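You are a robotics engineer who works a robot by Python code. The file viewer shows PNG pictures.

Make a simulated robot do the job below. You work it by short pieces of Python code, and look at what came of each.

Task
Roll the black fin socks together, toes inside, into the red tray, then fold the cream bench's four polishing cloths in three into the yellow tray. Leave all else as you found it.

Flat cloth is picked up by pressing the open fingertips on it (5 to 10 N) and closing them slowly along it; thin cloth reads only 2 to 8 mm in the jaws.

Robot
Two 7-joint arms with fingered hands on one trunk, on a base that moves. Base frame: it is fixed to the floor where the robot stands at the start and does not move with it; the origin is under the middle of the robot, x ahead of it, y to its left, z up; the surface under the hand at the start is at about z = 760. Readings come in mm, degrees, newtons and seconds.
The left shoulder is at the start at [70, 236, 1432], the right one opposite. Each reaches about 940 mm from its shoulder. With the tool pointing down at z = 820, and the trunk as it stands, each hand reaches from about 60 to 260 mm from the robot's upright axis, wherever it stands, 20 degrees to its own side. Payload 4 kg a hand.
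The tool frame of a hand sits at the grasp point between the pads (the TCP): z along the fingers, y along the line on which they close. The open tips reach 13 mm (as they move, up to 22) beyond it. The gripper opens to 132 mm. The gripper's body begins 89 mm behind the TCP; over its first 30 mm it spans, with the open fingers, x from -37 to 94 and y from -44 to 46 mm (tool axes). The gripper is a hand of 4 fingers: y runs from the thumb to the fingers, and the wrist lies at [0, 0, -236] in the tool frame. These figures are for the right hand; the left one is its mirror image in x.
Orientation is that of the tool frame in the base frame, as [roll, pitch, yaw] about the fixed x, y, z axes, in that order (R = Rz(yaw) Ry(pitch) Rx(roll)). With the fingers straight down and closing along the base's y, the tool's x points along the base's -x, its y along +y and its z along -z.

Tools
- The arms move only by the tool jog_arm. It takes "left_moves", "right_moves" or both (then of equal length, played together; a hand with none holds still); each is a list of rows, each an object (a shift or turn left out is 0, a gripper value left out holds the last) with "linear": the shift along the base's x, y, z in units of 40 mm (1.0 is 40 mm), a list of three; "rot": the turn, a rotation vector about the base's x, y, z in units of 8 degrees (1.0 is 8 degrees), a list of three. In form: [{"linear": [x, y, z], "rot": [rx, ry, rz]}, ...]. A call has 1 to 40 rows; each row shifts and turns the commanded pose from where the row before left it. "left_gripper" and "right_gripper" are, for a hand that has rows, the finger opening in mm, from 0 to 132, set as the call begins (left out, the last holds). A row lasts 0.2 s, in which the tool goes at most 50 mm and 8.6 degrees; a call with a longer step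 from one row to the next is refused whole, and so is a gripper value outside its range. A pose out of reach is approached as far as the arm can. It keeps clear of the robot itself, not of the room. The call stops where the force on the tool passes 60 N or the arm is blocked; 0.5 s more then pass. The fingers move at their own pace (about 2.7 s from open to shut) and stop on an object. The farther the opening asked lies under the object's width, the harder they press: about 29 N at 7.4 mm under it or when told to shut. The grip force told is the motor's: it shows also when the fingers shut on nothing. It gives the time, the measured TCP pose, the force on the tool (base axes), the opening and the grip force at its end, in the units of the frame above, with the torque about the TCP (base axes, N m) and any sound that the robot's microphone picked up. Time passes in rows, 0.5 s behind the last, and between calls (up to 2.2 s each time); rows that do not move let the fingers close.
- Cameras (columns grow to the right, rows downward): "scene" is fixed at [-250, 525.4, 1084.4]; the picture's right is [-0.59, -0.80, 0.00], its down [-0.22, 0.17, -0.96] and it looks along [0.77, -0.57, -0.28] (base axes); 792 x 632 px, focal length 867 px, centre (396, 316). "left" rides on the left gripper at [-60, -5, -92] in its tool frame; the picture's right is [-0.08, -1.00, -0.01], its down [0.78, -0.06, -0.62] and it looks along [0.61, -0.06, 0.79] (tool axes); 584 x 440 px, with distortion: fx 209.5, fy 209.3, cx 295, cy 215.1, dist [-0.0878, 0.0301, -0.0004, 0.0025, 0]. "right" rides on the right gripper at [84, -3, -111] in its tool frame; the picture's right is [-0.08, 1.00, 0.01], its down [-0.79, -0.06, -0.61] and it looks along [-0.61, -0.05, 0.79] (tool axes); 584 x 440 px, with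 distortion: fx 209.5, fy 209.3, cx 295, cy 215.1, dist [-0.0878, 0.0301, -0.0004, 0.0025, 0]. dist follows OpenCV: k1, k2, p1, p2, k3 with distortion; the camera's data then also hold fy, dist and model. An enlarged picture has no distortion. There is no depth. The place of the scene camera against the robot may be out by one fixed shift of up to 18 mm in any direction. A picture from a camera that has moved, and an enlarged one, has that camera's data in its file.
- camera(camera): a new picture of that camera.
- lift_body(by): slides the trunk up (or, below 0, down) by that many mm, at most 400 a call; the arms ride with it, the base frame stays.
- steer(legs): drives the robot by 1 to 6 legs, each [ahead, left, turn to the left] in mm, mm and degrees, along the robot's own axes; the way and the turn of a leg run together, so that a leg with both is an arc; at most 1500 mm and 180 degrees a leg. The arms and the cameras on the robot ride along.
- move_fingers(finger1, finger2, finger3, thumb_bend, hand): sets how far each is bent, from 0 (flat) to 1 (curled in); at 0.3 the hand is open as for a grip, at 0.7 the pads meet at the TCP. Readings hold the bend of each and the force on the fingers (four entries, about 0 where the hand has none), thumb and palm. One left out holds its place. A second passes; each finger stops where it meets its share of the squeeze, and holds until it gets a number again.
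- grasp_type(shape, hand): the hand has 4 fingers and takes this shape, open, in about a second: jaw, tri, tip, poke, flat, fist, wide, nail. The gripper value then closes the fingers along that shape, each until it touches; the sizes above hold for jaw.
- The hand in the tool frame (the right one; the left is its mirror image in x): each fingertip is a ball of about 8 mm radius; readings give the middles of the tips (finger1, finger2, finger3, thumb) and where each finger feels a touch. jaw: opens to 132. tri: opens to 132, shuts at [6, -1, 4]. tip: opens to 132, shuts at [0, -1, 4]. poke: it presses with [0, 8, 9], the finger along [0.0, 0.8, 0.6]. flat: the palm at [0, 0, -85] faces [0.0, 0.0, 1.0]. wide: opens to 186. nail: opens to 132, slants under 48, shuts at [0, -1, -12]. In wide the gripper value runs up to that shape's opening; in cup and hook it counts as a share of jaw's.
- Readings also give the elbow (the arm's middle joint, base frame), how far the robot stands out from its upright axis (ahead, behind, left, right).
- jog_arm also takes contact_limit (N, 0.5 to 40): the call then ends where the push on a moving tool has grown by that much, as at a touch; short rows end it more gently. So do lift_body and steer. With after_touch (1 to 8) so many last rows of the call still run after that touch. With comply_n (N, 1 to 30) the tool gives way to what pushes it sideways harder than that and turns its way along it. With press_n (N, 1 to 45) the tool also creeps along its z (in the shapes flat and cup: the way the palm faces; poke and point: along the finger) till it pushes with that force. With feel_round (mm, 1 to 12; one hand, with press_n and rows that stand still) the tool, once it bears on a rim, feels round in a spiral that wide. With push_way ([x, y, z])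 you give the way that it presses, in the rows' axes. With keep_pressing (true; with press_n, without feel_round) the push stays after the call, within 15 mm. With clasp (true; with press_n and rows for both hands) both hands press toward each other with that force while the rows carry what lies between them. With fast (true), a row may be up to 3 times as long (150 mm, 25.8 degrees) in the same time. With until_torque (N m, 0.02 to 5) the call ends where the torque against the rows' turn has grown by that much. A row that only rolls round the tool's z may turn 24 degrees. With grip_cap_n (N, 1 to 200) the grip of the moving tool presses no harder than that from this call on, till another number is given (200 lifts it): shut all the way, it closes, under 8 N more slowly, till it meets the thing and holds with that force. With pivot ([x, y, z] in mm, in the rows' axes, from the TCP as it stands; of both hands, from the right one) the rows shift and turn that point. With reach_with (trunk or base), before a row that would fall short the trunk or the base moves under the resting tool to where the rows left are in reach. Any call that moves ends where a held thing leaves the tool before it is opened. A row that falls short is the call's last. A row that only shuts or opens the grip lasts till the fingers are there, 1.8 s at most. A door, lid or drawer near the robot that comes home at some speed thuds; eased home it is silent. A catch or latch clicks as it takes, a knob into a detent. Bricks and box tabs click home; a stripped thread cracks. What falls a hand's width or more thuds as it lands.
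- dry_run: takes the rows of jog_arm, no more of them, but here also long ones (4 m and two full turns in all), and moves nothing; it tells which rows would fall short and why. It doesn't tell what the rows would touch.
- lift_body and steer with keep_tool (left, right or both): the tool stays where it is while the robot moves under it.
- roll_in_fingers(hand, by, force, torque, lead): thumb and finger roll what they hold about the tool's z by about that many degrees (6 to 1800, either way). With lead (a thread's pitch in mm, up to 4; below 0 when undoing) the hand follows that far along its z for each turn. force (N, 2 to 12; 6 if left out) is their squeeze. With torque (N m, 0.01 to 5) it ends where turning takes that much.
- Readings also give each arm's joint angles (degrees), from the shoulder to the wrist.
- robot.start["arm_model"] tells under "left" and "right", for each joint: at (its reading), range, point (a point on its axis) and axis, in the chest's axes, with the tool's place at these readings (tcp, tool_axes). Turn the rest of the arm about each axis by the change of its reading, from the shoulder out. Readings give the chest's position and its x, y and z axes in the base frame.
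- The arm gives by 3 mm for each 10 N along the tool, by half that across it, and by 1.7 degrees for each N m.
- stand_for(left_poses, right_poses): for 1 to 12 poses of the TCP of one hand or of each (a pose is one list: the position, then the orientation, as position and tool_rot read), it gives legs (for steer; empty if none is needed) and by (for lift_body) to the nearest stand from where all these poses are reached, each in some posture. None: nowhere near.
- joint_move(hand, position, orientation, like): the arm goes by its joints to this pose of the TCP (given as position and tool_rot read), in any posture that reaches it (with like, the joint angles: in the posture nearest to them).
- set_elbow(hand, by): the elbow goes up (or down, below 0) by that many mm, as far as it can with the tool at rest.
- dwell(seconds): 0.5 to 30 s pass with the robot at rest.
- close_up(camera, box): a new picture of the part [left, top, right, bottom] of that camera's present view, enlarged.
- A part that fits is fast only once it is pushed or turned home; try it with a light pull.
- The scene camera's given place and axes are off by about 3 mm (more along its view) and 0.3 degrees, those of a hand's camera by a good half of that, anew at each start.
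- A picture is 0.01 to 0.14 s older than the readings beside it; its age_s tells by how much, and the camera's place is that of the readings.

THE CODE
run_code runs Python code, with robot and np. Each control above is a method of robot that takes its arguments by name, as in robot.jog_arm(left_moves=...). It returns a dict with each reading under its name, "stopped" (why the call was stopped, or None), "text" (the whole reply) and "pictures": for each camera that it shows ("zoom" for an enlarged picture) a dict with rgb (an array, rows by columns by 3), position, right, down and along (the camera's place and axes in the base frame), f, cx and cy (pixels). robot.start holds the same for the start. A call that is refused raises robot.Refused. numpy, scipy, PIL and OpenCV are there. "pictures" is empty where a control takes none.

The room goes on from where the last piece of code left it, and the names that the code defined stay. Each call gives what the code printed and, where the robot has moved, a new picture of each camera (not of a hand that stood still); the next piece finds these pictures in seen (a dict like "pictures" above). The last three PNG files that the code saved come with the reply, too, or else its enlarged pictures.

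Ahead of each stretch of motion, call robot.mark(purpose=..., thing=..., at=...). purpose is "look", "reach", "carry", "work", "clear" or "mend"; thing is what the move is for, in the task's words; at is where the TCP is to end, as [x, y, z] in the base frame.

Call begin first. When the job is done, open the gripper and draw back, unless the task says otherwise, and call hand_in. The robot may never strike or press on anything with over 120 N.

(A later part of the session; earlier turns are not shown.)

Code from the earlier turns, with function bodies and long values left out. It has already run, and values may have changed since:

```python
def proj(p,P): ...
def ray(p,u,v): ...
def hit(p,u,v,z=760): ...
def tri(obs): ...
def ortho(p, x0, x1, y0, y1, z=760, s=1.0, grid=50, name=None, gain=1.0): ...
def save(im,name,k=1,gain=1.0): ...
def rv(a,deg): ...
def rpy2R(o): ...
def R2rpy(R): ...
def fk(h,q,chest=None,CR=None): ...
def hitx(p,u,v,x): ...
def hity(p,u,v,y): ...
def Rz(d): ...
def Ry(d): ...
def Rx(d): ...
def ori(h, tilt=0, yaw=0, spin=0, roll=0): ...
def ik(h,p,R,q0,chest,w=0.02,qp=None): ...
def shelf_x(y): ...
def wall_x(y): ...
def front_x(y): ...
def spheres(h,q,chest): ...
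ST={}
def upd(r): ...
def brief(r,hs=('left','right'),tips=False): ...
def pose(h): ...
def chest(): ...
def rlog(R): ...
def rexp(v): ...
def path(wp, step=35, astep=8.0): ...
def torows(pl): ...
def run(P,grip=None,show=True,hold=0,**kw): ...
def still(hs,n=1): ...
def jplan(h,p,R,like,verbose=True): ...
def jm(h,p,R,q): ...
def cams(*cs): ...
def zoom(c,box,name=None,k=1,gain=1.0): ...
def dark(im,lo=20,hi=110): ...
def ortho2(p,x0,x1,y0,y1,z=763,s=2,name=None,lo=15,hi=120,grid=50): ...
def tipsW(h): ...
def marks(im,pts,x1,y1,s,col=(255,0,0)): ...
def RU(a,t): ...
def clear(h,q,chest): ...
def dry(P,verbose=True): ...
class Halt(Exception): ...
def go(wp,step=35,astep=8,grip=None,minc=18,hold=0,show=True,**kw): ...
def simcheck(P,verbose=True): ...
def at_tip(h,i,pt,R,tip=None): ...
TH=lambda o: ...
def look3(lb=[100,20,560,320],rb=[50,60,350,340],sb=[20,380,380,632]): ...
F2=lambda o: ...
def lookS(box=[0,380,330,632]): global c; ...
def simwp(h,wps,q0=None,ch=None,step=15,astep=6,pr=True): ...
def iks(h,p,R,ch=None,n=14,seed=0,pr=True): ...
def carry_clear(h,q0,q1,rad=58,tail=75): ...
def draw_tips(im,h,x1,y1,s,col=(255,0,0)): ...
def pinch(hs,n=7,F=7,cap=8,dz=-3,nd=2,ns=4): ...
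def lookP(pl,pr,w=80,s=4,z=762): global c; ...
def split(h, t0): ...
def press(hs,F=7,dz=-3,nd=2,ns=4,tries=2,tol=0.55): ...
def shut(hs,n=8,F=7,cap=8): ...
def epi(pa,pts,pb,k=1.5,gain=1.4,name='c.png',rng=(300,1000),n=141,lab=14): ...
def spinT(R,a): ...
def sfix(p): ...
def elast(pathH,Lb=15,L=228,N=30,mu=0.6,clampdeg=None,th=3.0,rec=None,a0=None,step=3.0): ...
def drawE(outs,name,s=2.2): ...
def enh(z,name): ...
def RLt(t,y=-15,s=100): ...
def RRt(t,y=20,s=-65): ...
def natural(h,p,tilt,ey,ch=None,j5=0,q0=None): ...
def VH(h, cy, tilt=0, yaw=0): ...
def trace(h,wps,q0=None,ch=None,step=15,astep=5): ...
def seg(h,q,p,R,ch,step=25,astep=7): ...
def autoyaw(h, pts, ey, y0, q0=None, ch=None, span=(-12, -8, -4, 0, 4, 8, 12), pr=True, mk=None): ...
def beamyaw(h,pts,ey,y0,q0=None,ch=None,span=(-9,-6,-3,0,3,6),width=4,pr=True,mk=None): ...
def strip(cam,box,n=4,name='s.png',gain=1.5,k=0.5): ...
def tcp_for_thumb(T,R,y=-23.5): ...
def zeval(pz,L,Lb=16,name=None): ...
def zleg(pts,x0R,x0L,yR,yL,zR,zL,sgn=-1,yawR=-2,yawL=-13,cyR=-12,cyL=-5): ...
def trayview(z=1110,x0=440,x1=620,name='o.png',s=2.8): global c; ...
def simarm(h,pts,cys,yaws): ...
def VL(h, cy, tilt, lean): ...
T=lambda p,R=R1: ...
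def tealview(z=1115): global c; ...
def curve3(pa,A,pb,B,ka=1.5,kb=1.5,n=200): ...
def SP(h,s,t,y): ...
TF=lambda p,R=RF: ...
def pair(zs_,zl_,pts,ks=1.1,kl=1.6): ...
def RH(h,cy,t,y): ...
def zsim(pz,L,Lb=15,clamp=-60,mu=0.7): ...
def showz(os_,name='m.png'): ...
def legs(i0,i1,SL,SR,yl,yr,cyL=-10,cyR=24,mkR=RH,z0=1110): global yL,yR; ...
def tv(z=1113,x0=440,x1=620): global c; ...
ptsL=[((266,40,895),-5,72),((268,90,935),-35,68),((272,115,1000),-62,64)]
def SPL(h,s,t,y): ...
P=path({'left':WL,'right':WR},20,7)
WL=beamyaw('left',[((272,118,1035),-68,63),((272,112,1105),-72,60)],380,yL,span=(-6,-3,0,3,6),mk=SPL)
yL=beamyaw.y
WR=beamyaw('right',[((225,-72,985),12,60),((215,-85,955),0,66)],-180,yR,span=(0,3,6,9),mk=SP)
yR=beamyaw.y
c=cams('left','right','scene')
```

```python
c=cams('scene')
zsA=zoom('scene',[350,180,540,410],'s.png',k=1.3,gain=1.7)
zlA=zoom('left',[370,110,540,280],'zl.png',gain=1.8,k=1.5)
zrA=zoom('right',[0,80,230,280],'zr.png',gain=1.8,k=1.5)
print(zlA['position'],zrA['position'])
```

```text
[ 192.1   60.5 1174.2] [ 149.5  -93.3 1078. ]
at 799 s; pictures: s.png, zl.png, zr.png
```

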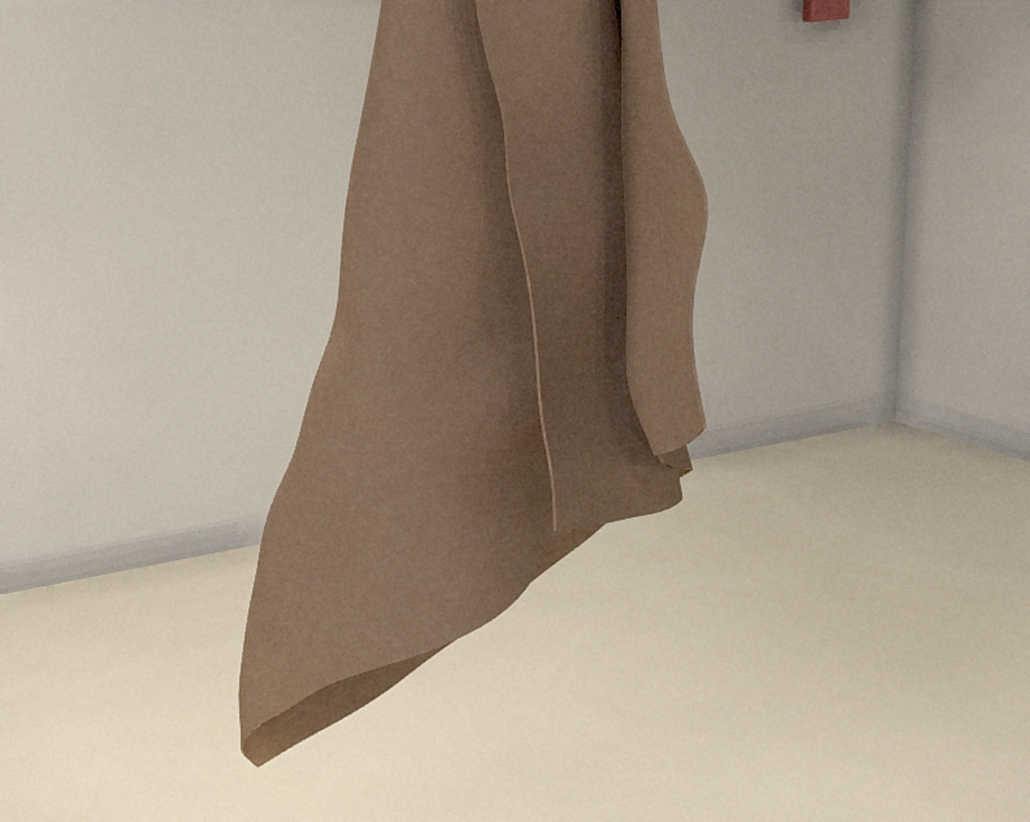

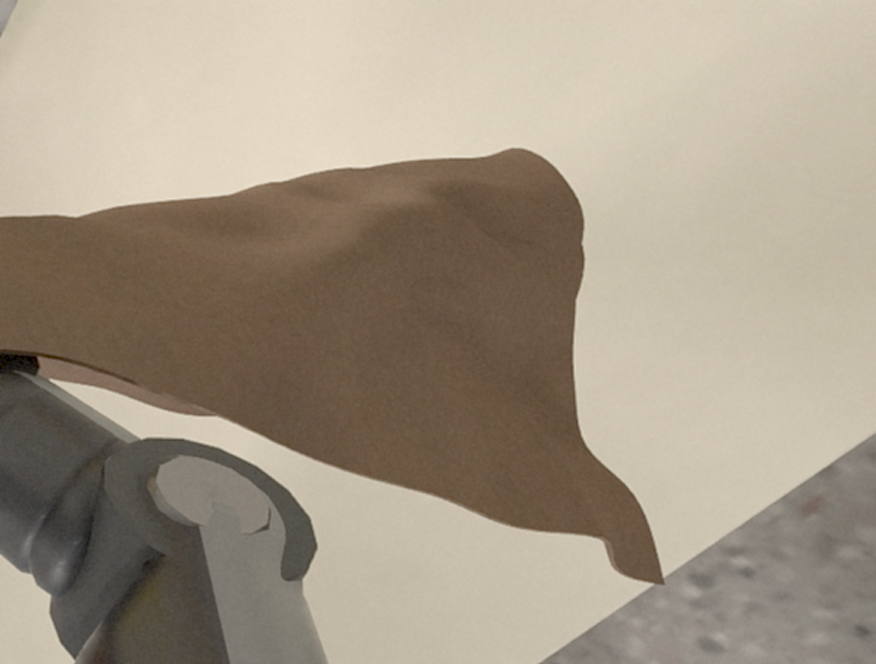

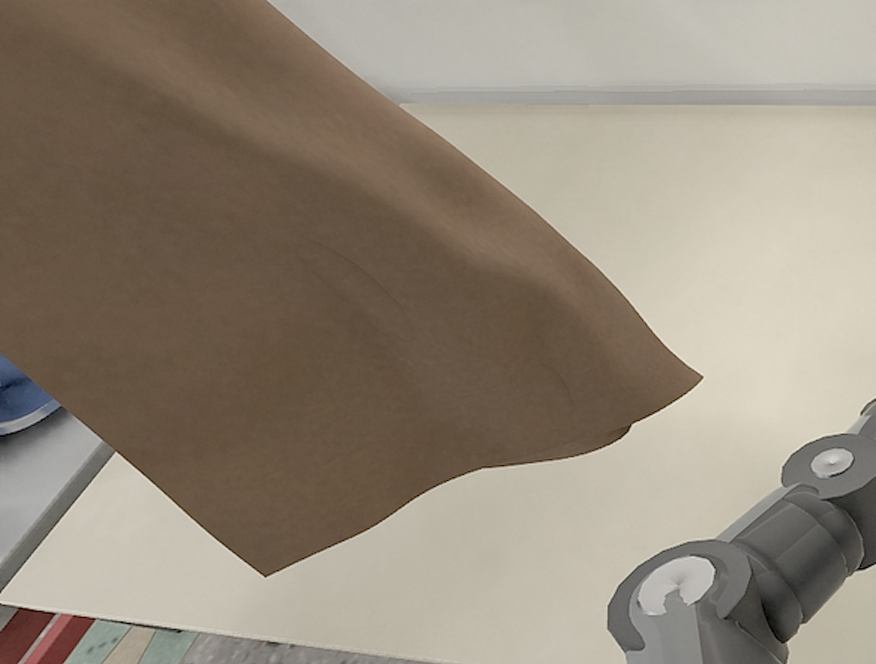

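```python
sA=sfix(zsA)
print(tri([(sA,556/1.3,530/1.3),(zlA,662/1.5,583/1.5),(zrA,267/1.5,576/1.5)]))
print(tri([(zlA,662/1.5,583/1.5),(zrA,267/1.5,576/1.5)]))
print('lower'); E=curve3(zrA,[(330,548),(380,522),(430,488),(480,469),(560,452),(640,420),(700,378)],zlA,[(662,583),(650,530),(630,490),(585,445),(575,390),(578,300),(584,230),(565,180),(520,149)],ka=1.5,kb=1.5)
print('side'); E=curve3(zrA,[(200,522),(130,465),(60,405)],sA,[(556,540),(556,530),(548,460),(538,380),(530,290),(512,200),(503,120),(480,0)],ka=1.5,kb=1.3)
```

```text
(array([187.6, 134. , 906.2]), [14.652810461127059, 16.88917955511005, 4.976724651879313])
(array([181.7, 114.2, 927.2]), [1.5516075974227006, 1.5516075974227594])
lower
[192. 104. 924.] 0.0
[202. 101. 918.] 0.1
[214.  93. 916.] 0.1
[223.  83. 913.] 0.0
[234.  69. 903.] 0.0
[251.  51. 896.] 0.1
[273.  44. 884.] 3.3
side
[198. 148. 925.] 0.1
[205. 146. 946.] 0.1
[212. 144. 964.] 0.1
at 799 s; pictures: none, as the robot has not moved
```

```python
pl,Rl=pose('left')
for pos,dy in (((290,113),10),((290,150),18),((295,185),26),((295,200),34)):
    W=[((pos[0],pos[1],1105),Rz(dy)@Rl)]; T_=trace('left',W)[0]; ok=dry(path({'left':W},20,6),verbose=False)
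    cB=np.array([pos[0],pos[1],1105])+Rz(dy)@(np.array([182,114,927])-pl); ed=139+dy
    print('L',pos,dy,T_,ok,'corner',cB.round(),'edge',ed)
    for yw in (0,10,20):
        R=SP('right',0,72,yw); pg=cB+[14*np.cos(np.radians(ed-180)),14*np.sin(np.radians(ed-180)),12]
        W2=[(pg-50*R[:,2],R),(pg,R)]; T2=trace('right',W2)[-1]; print('    R',yw,T2,dry(path({'right':W2},25,6),verbose=False))
```

```text
L (290, 113) 10 (array([  7.,  -5., -59., 110.,  81., -42., -13.]), np.float64(0.0), 298, 324, 298) True corner [201.  98. 926.] edge 149
    R 0 (array([-24.,  -3., -37.,  95.,  36.,   2.,  84.]), np.float64(0.0), -87, -79, -79) True
    R 10 (array([-23.,   5., -37.,  99.,  27.,  -2.,  87.]), np.float64(0.0), -143, -130, -130) True
    R 20 (array([-22.,  13., -36., 101.,  18.,  -4.,  92.]), np.float64(0.0), -196, -178, -178) True
L (290, 150) 18 (array([  3.,  -9., -53., 110.,  83., -36., -16.]), np.float64(0.0), 276, 335, 276) False corner [204. 123. 926.] edge 157
    R 0 (array([-23.,  -6., -38.,  92.,  38.,   3.,  82.]), np.float64(0.0), -67, -59, -59) True
    R 10 (array([-22.,   2., -38.,  96.,  29.,  -2.,  85.]), np.float64(0.0), -122, -109, -109) True
    R 20 (array([-20.,  10., -38.,  99.,  19.,  -5.,  89.]), np.float64(0.0), -175, -158, -158) True
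L (295, 185) 26 (array([  2.,  -9., -49., 110.,  83., -32., -14.]), np.float64(3.2), 275, 339, 276) False corner [214. 146. 926.] edge 165
    R 0 (array([-20.,  -9., -40.,  88.,  40.,   4.,  83.]), np.float64(0.0), -47, -43, -43) True
    R 10 (array([-20.,  -2., -39.,  93.,  30.,  -1.,  84.]), np.float64(0.0), -101, -88, -88) True
    R 20 (array([-18.,   6., -39.,  96.,  20.,  -5.,  88.]), np.float64(0.0), -154, -137, -137) True
L (295, 200) 34 (array([  1.,  -9., -48., 109.,  83., -28.,  -9.]), np.float64(9.0), 275, 336, 276) False corner [220. 150. 926.] edge 173
    R 0 (array([-18.,  -9., -42.,  86.,  42.,   3.,  84.]), np.float64(0.0), -43, -42, -43) True
    R 10 (array([-19.,  -2., -39.,  92.,  30.,  -1.,  84.]), np.float64(0.0), -96, -83, -83) True
    R 20 (array([-17.,   5., -39.,  95.,  20.,  -5.,  88.]), np.float64(0.0), -148, -131, -131) True
at 799 s; pictures: scene
```

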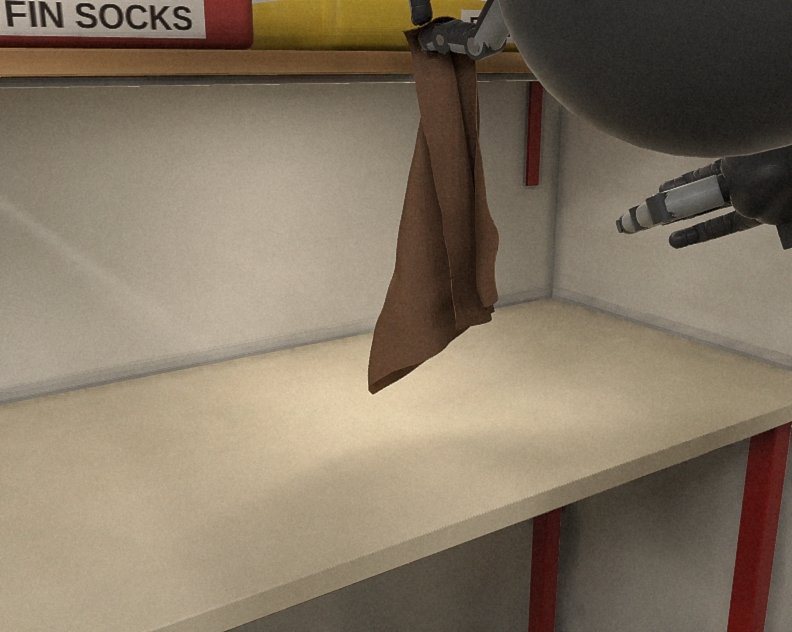

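```python
c=cams('scene','left','right')
save(c['scene']['rgb'],'s.png',k=1.3,gain=1.2); save(c['left']['rgb'],'l.png',k=1.5,gain=1.3); save(c['right']['rgb'],'r.png',k=1.5,gain=1.3)
print(pose('left')[0],pose('right')[0])
```

```text
[ 272.3  113.3 1105.5] [215.8 -84.4 954.8]
at 799 s; pictures: s.png, l.png, r.png
```

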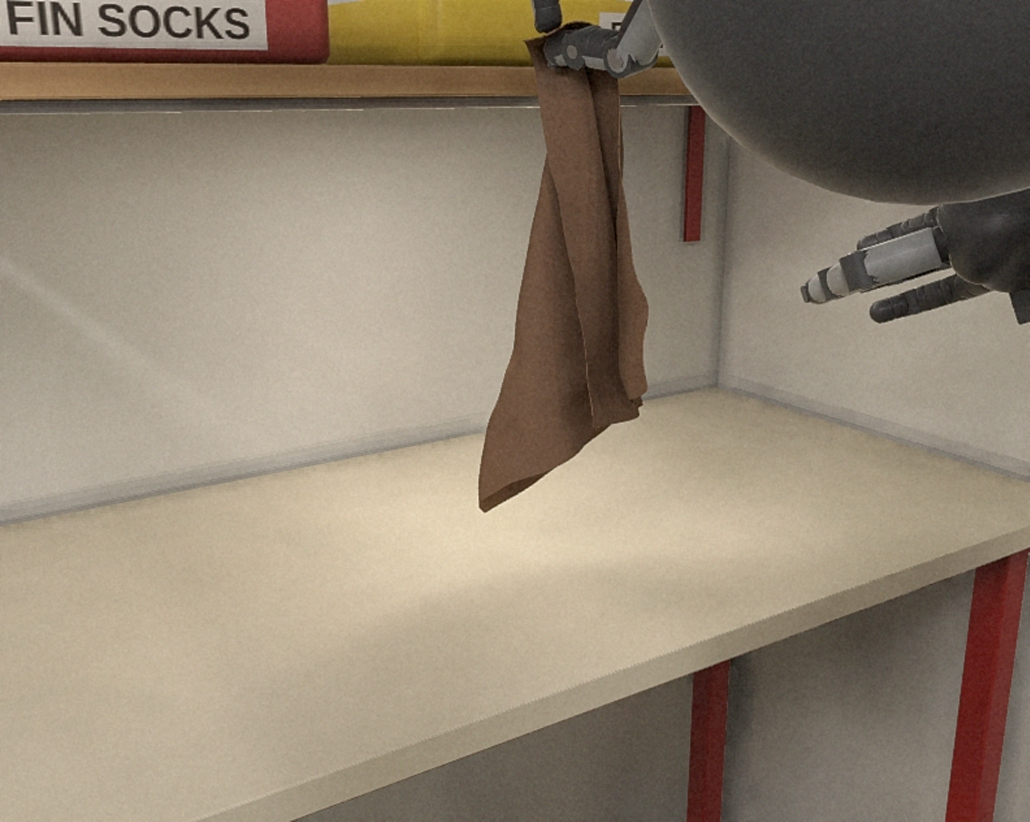

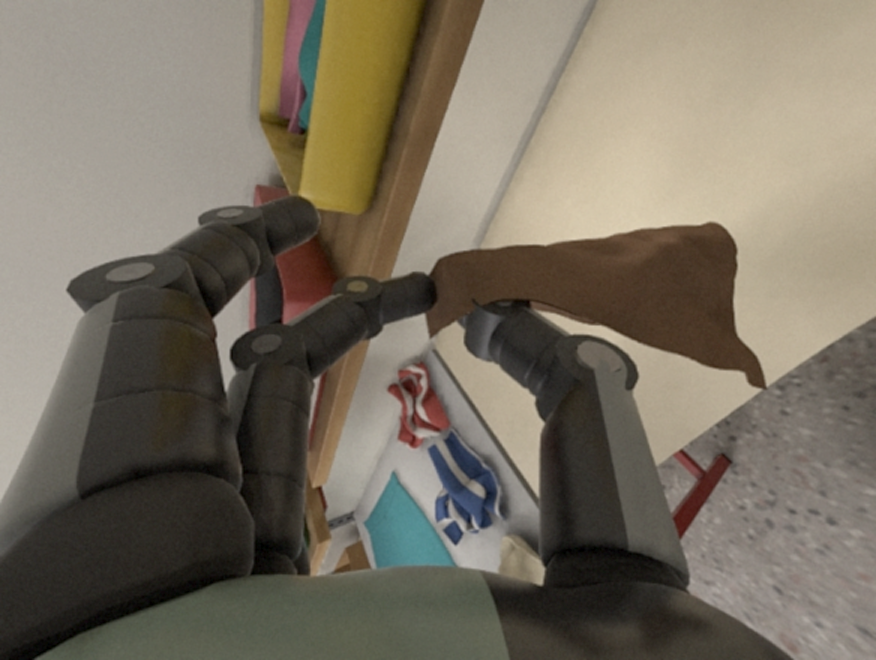

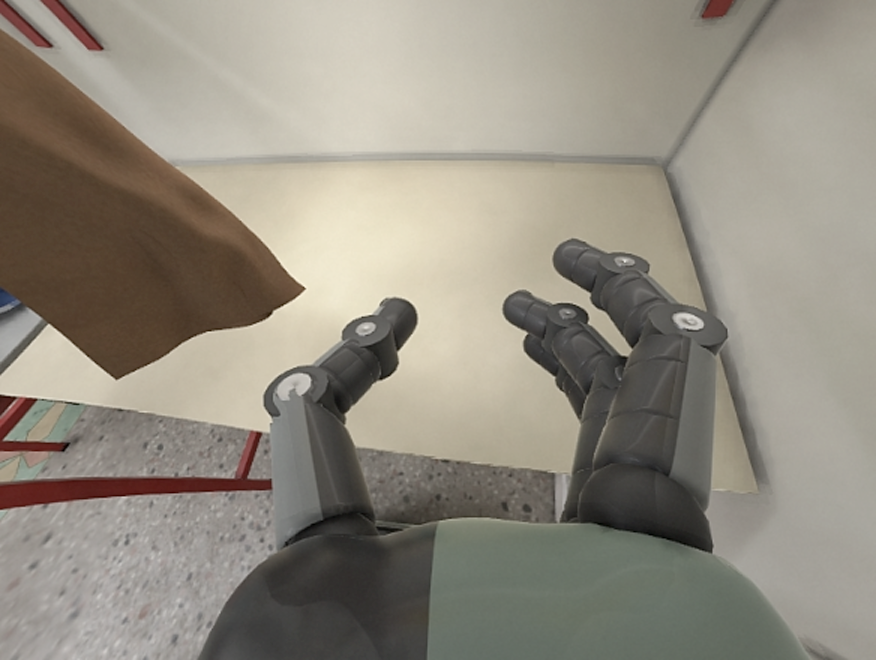

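```python
pL,RL=pose('left')
RL2=Rz(10)@RL
Rr=SP('right',0,72,-3)
wp={'left':[((283,113,1105),Rz(6)@RL),((290,113,1105),RL2)],'right':[((163,25,950),SP('right',0,70,2)),((158,100,948),Rr)]}
P=path(wp); print(simcheck(P), dry(P))
print(trace('right',wp['right']))
```

```text
left rows 7 end q [  7.  -5. -59. 110.  81. -42. -13.] maxerr 0.0 min clear (130, 'fore-scenecam', 1)
right rows 7 end q [-31.  -5. -40.  98.  41.   8.  81.] maxerr 0.0 min clear (47, 'fore-rwall', 1)
47 True
[(array([-33.,   8., -35., 108.,  34.,  -2.,  87.]), np.float64(0.0), -237, -149, -149), (array([-31.,  -5., -40.,  98.,  41.,   8.,  81.]), np.float64(0.0), -135, -67, -67)]
at 799 s; pictures: scene
```

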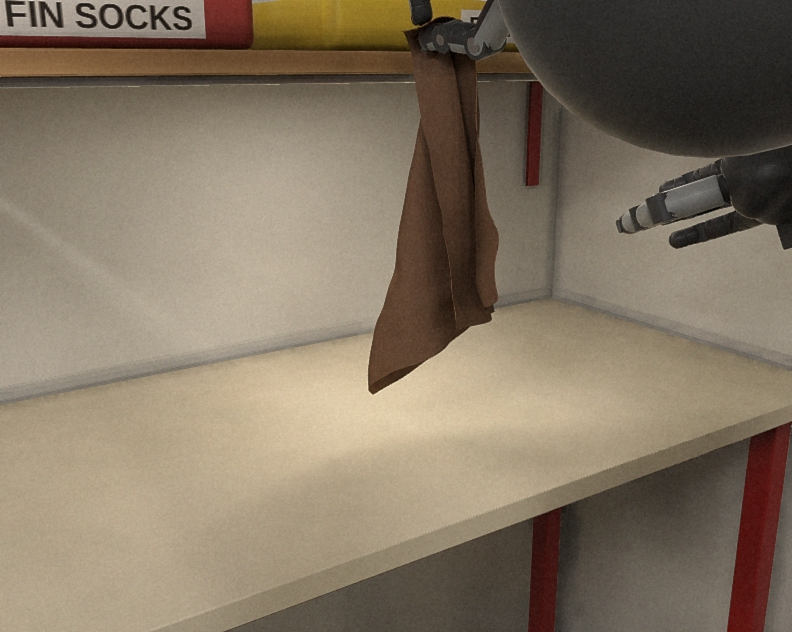

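```python
robot.mark(purpose='reach',thing='brown polishing cloth, second corner',at=[212,91,938])
r=go(wp,step=30,hold=3)
c=cams('scene','left','right')
save(c['scene']['rgb'],'s.png',k=1.3,gain=1.2); save(c['left']['rgb'],'l.png',k=1.5,gain=1.3); save(c['right']['rgb'],'r.png',k=1.5,gain=1.3)
print(tipsW('right').round())
```

```text
left rows 8 end q [  7.  -5. -59. 110.  81. -42. -13.] maxerr 0.0 min clear (128, 'fore-scenecam', 1)
right rows 8 end q [-31.  -5. -40.  98.  41.   8.  81.] maxerr 0.0 min clear (42, 'fore-rwall', 1)
left p [289.4, 113.3, 1104.9] o [121.5, 15.4, 102.3] F [-0.3, 0.5, -0.2] open 49.0 g 0.1 q [4.1, -6.4, -56.2, 110.4, 78.4, -40.4, -14.2] ff [0.0, 0.0, 0.0, 0.0, 0.0, 0.0]
right p [157.2, 100.5, 946.9] o [178.3, -72.0, -1.4] F [-0.4, 0.2, 0.2] open 63.4 g 0.0 q [-31.4, -4.9, -40.4, 97.8, 41.2, 7.8, 80.8] ff [0.0, 0.1, 0.0, 0.0, 0.0, 0.0]
t 802.2 chest [-243.3, 119.1, 1453.3] base [-243.7, 117.3, 0.1]
[[166.  51. 968.]
 [161.  71. 945.]
 [153.  59. 924.]
 [161. 127. 947.]]
at 803 s; pictures: scene, right, left, s.png, l.png, r.png
```

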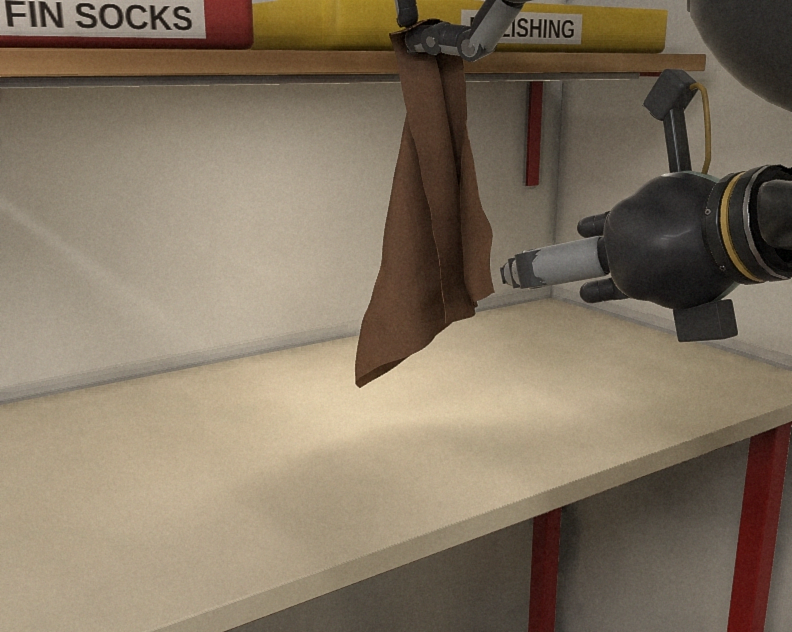

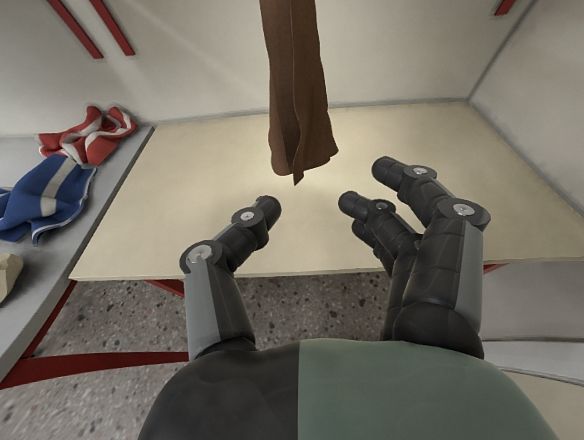

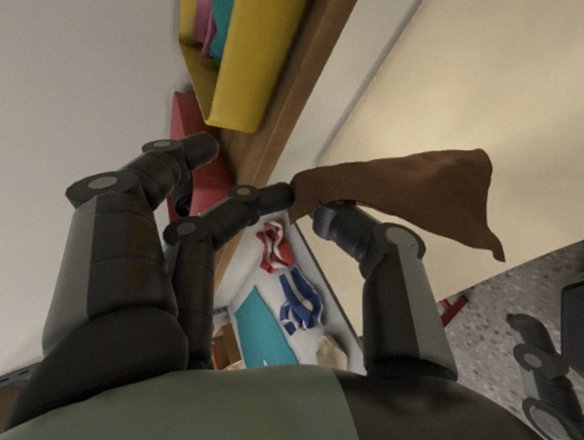

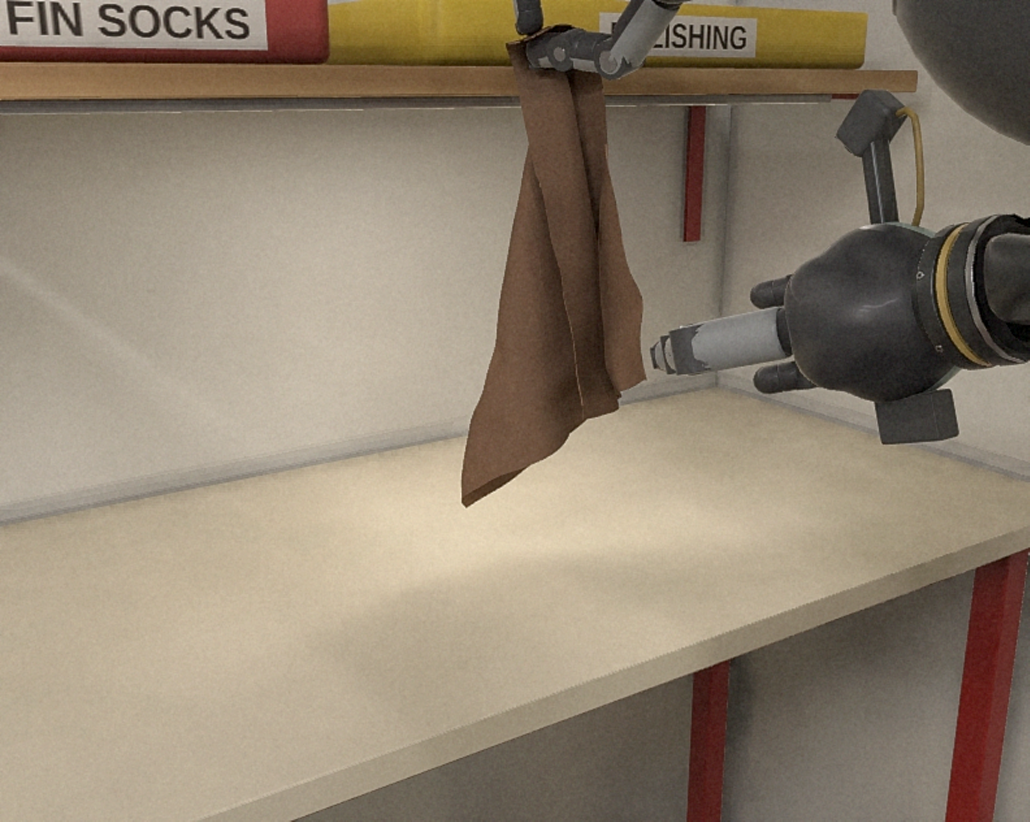

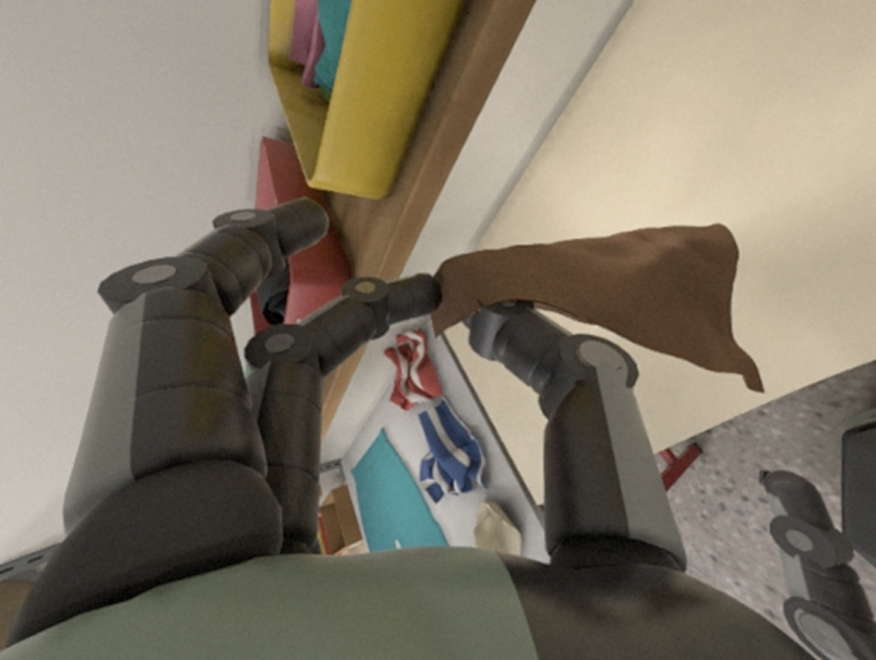

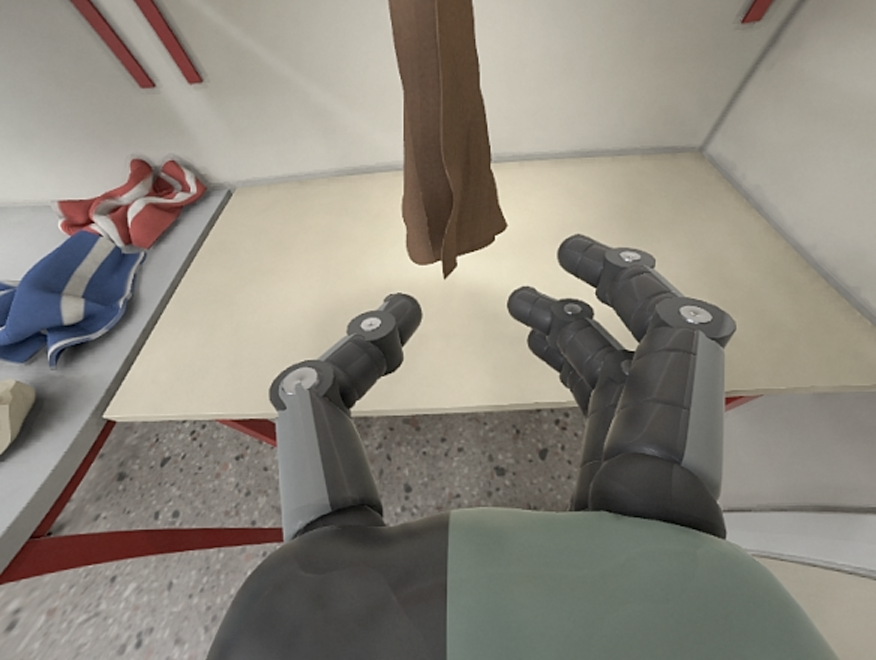

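```python
zr=zoom('right',[240,100,360,200],'zr.png',k=1.5,gain=1.5)
zl=zoom('left',[430,140,560,280],'zl.png',k=1.5,gain=1.4)
zs=zoom('scene',[420,200,560,340],'zs.png',k=1.3,gain=1.4)
print(zr['rgb'].shape,zl['rgb'].shape,zs['rgb'].shape)
X,e=tri([(c['right'],446/1.5,278/1.5),(c['left'],763/1.5,391/1.5)]); print(X.round(),e)
X,e=tri([(c['right'],446/1.5,278/1.5),(sfix(c['scene']),646/1.3,380/1.3)]); print(X.round(),e)
X,e=tri([(c['left'],763/1.5,391/1.5),(sfix(c['scene']),646/1.3,380/1.3)]); print(X.round(),e)
```

```text
(443, 584, 3) (443, 584, 3) (632, 792, 3)
[198. 103. 926.] [2.6539580623638352, 2.653958062363801]
[200. 105. 925.] [0.16409013555251817, 0.1640901355526293]
[199. 102. 924.] [2.5842359214112673, 2.5842359214113055]
at 803 s; pictures: zr.png, zl.png, zs.png
```

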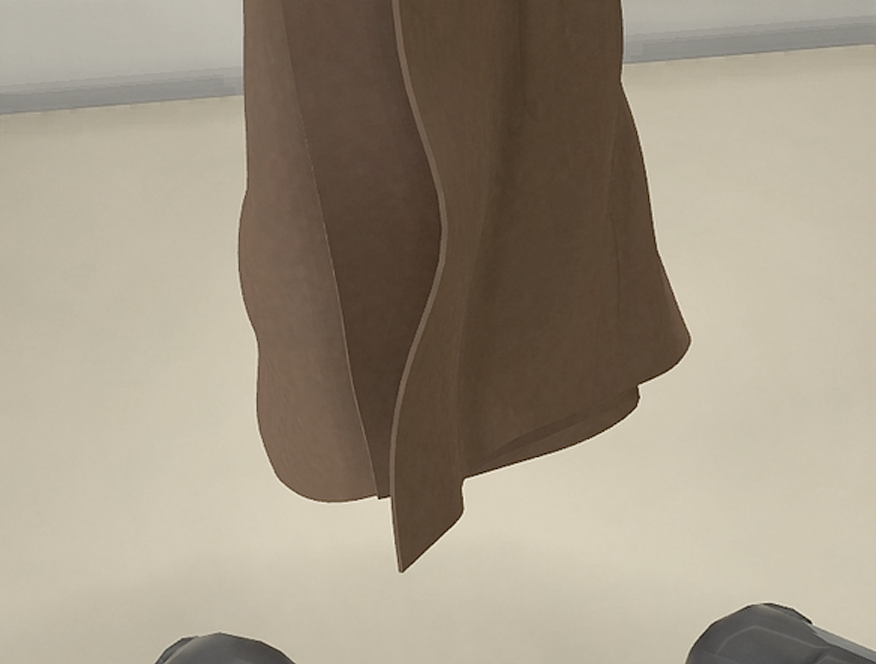

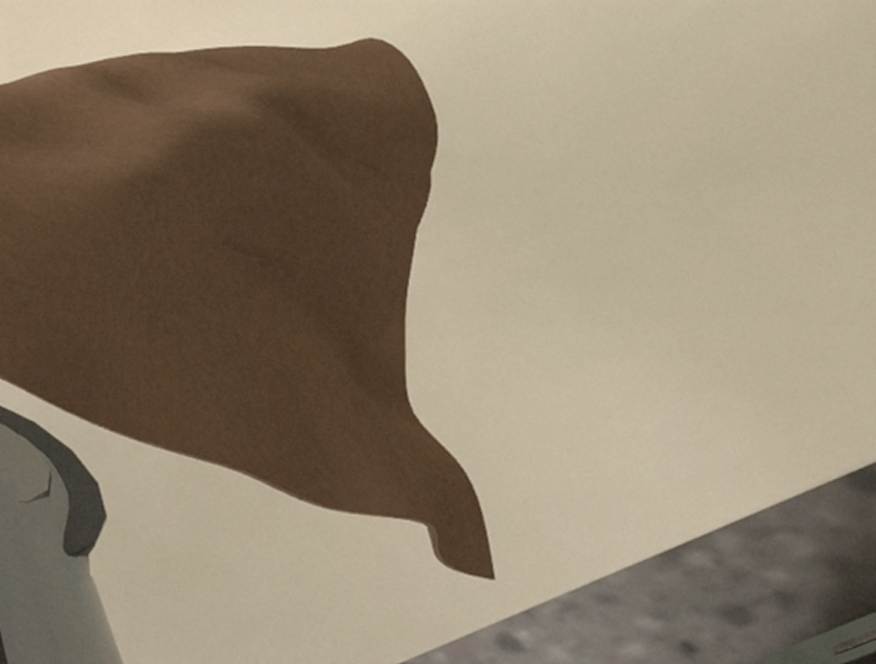

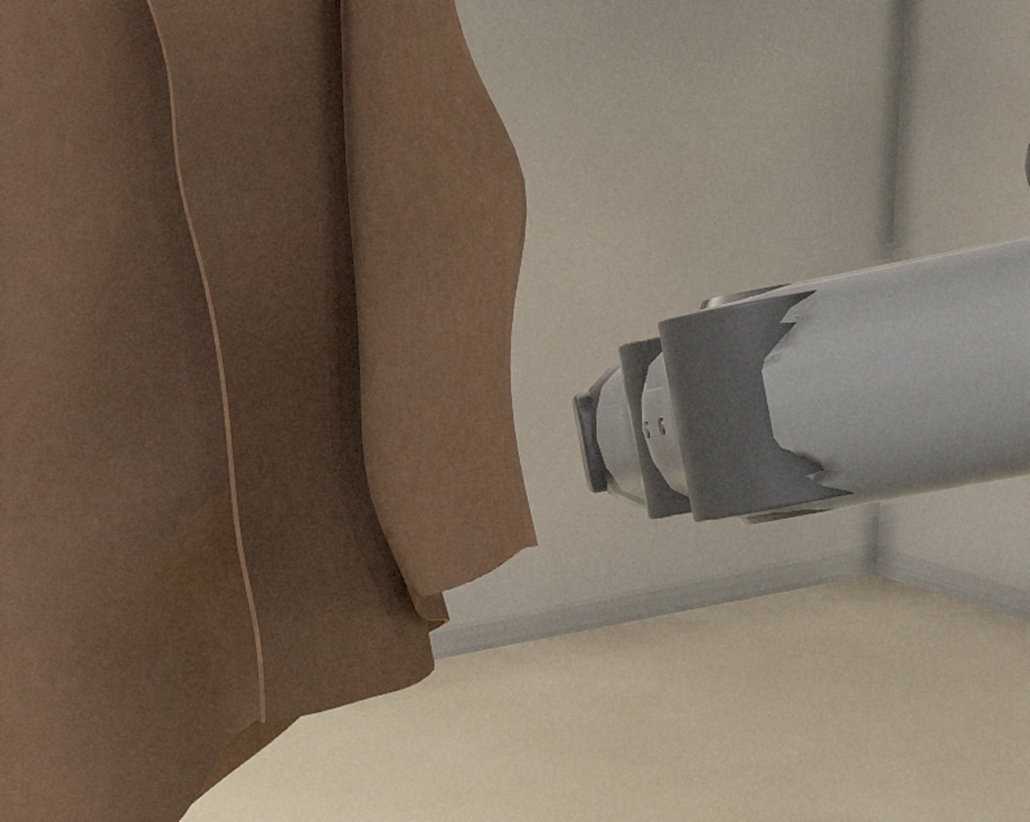

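```python
zsf=sfix(zs)
print('side edge'); E1=curve3(zsf,[(537,545),(525,480),(512,400),(515,300),(526,200),(500,110),(465,20)],zr,[(401,572),(393,500),(392,440),(405,370),(430,300),(443,240),(436,180),(412,100),(397,20)],ka=1.3,kb=1.5)
print('lower edge'); E2=curve3(zsf,[(537,545),(500,563),(460,585),(425,596)],zr,[(401,572),(430,545),(462,515),(464,480),(520,440),(600,405),(690,345)],ka=1.3,kb=1.5)
print(tipsW('left').round(), ST['left_fingertips'], ST['right_fingertips'])
```

```text
side edge
[200. 108. 924.] 0.0
[202. 108. 932.] 0.0
[206. 107. 942.] 0.0
[210. 104. 953.] 0.0
[213.  99. 965.] 0.1
[217. 100. 976.] 0.0
[222. 102. 986.] 0.1
lower edge
[200. 108. 924.] 0.0
[217.  98. 917.] 0.0
[225.  97. 912.] 0.0
[244.  87. 905.] 0.0
[[ 322.  108. 1149.]
 [ 293.  115. 1110.]
 [ 307.  148. 1129.]
 [ 288.  110. 1094.]] [[-23.3, 49.8, 6.1], [-0.2, 6.5, 0.1], [22.9, 40.0, 4.6], [0.4, -10.3, 4.1]] [[22.7, 49.1, 4.5], [-0.5, 29.3, 5.3], [-23.0, 41.1, 5.4], [0.6, -26.3, 2.3]]
at 803 s; pictures: none, as the robot has not moved
```

```python
r=go({'right':[((213,98.5,932),SP('right',0,72,-6))]},step=20,hold=2)
c=cams('scene','left','right')
zr=zoom('right',[220,130,390,260],'zr.png',k=1.5,gain=1.5)
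zs=zoom('scene',[420,200,560,340],'zs.png',k=1.3,gain=1.4)
print(tipsW('right').round())
```

```text
right rows 3 end q [-23.  -9. -37.  90.  42.   6.  84.] maxerr 0.0 min clear (171, 'palm-bench', 3)
arm-arm 40 ('fore', 'fore', 2) start 48
right p [213.0, 98.0, 932.9] o [-179.5, -72.1, -6.4] F [-0.6, 0.4, 0.5] open 63.4 g 0.1 q [-21.1, -6.4, -40.8, 89.2, 46.0, 4.3, 86.5] ff [0.0, 0.0, 0.0, 0.1, 0.0, 0.0]
t 804.0 chest [-243.3, 119.3, 1453.9] base [-243.7, 117.3, 0.1]
[[219.  48. 953.]
 [215.  68. 931.]
 [207.  57. 909.]
 [218. 124. 933.]]
at 804 s; pictures: scene, right, zr.png, zs.png
```

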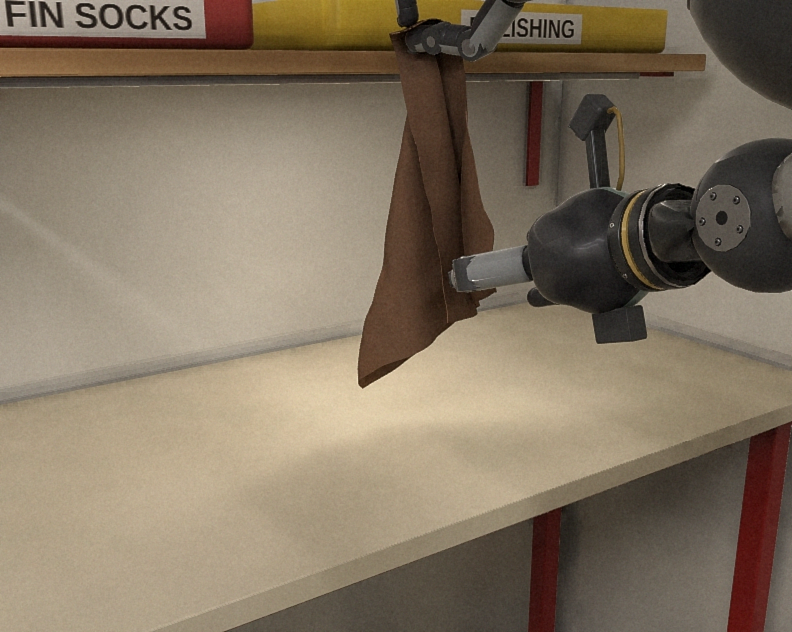

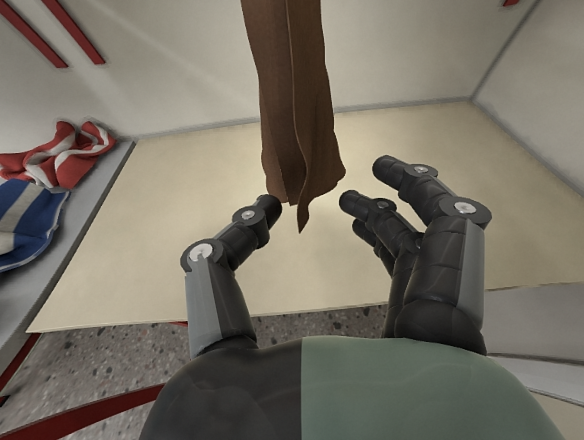

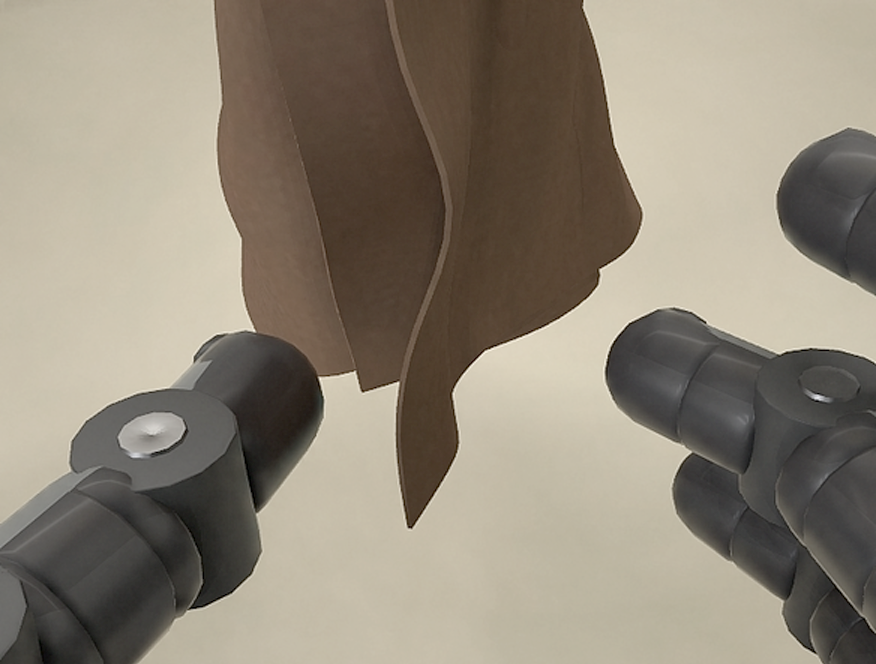

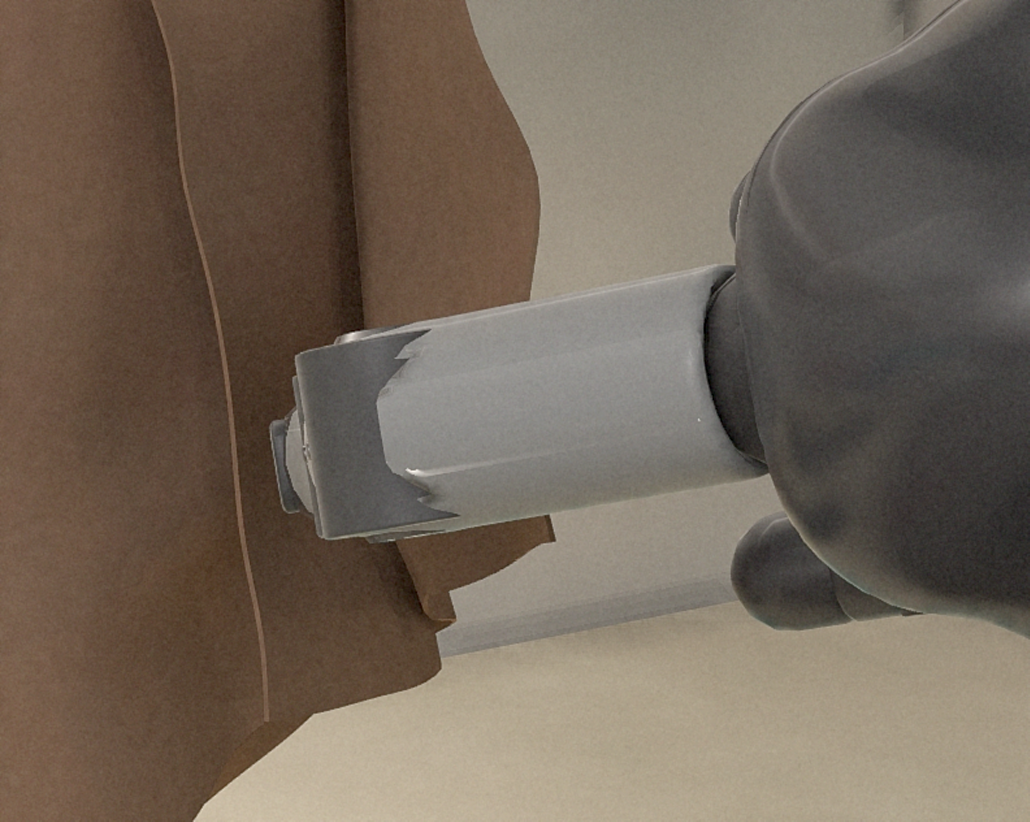

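```python
X,e=tri([(zr,410/1.5,528/1.5),(sfix(zs),555/1.3,541/1.3)]); print(X.round(1),e)
p,R=pose('right'); print('tool',(R.T@(X-p)).round(1))
E1=curve3(sfix(zs),[(530,300),(540,200),(515,120)],zr,[(410,528),(400,460),(402,380),(425,310),(449,240),(445,180),(412,90),(390,0)],ka=1.3,kb=1.5)
print(((E1-p)@R).round(1))
```

```text
[199.1 105.8 924.9] [0.15117080847854686, 0.1511708084786512]
tool [-12.2  -6.3 -11.5]
[209. 102. 953.] 0.0
[212.  97. 965.] 0.1
[216.  98. 974.] 0.1
[[ 17.8  -3.5 -10.4]
 [ 30.    0.5 -10.2]
 [ 40.3  -0.9  -9.5]]
at 804 s; pictures: none, as the robot has not moved
```

```python
r=upd(robot.move_fingers(hand='right',finger2=0.77,thumb_bend=0.715))
r=upd(robot.dwell(seconds=1.0)); brief(r,['right'],tips=True)
t=np.array(ST['right_fingertips']); print('sep',np.linalg.norm(t[1]-t[3]))
zr=zoom('right',[220,130,390,260],'zr.png',k=1.5,gain=1.5)
zs=zoom('scene',[420,200,560,340],'zs.png',k=1.3,gain=1.4)
```

```text
right p [213.3, 97.9, 932.7] o [-179.6, -72.0, -6.3] F [-0.3, 0.5, 0.6] open 48.2 g 0.0 q [-21.2, -6.3, -40.8, 89.2, 45.9, 4.3, 86.5] ff [0.1, 0.1, 0.0, 0.1, 0.0, 0.0]
   tips [[22.7, 49.1, 4.5], [-0.6, 7.2, 1.4], [-23.0, 41.1, 5.4], [-0.8, -9.5, 3.6]] [0.45, 0.72, 0.5, 0.7] fingers
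t 806.5 chest [-242.9, 119.3, 1453.9] base [-243.7, 117.3, 0.1]
sep 16.845474169639747
at 807 s; pictures: scene, right, zr.png, zs.png
```

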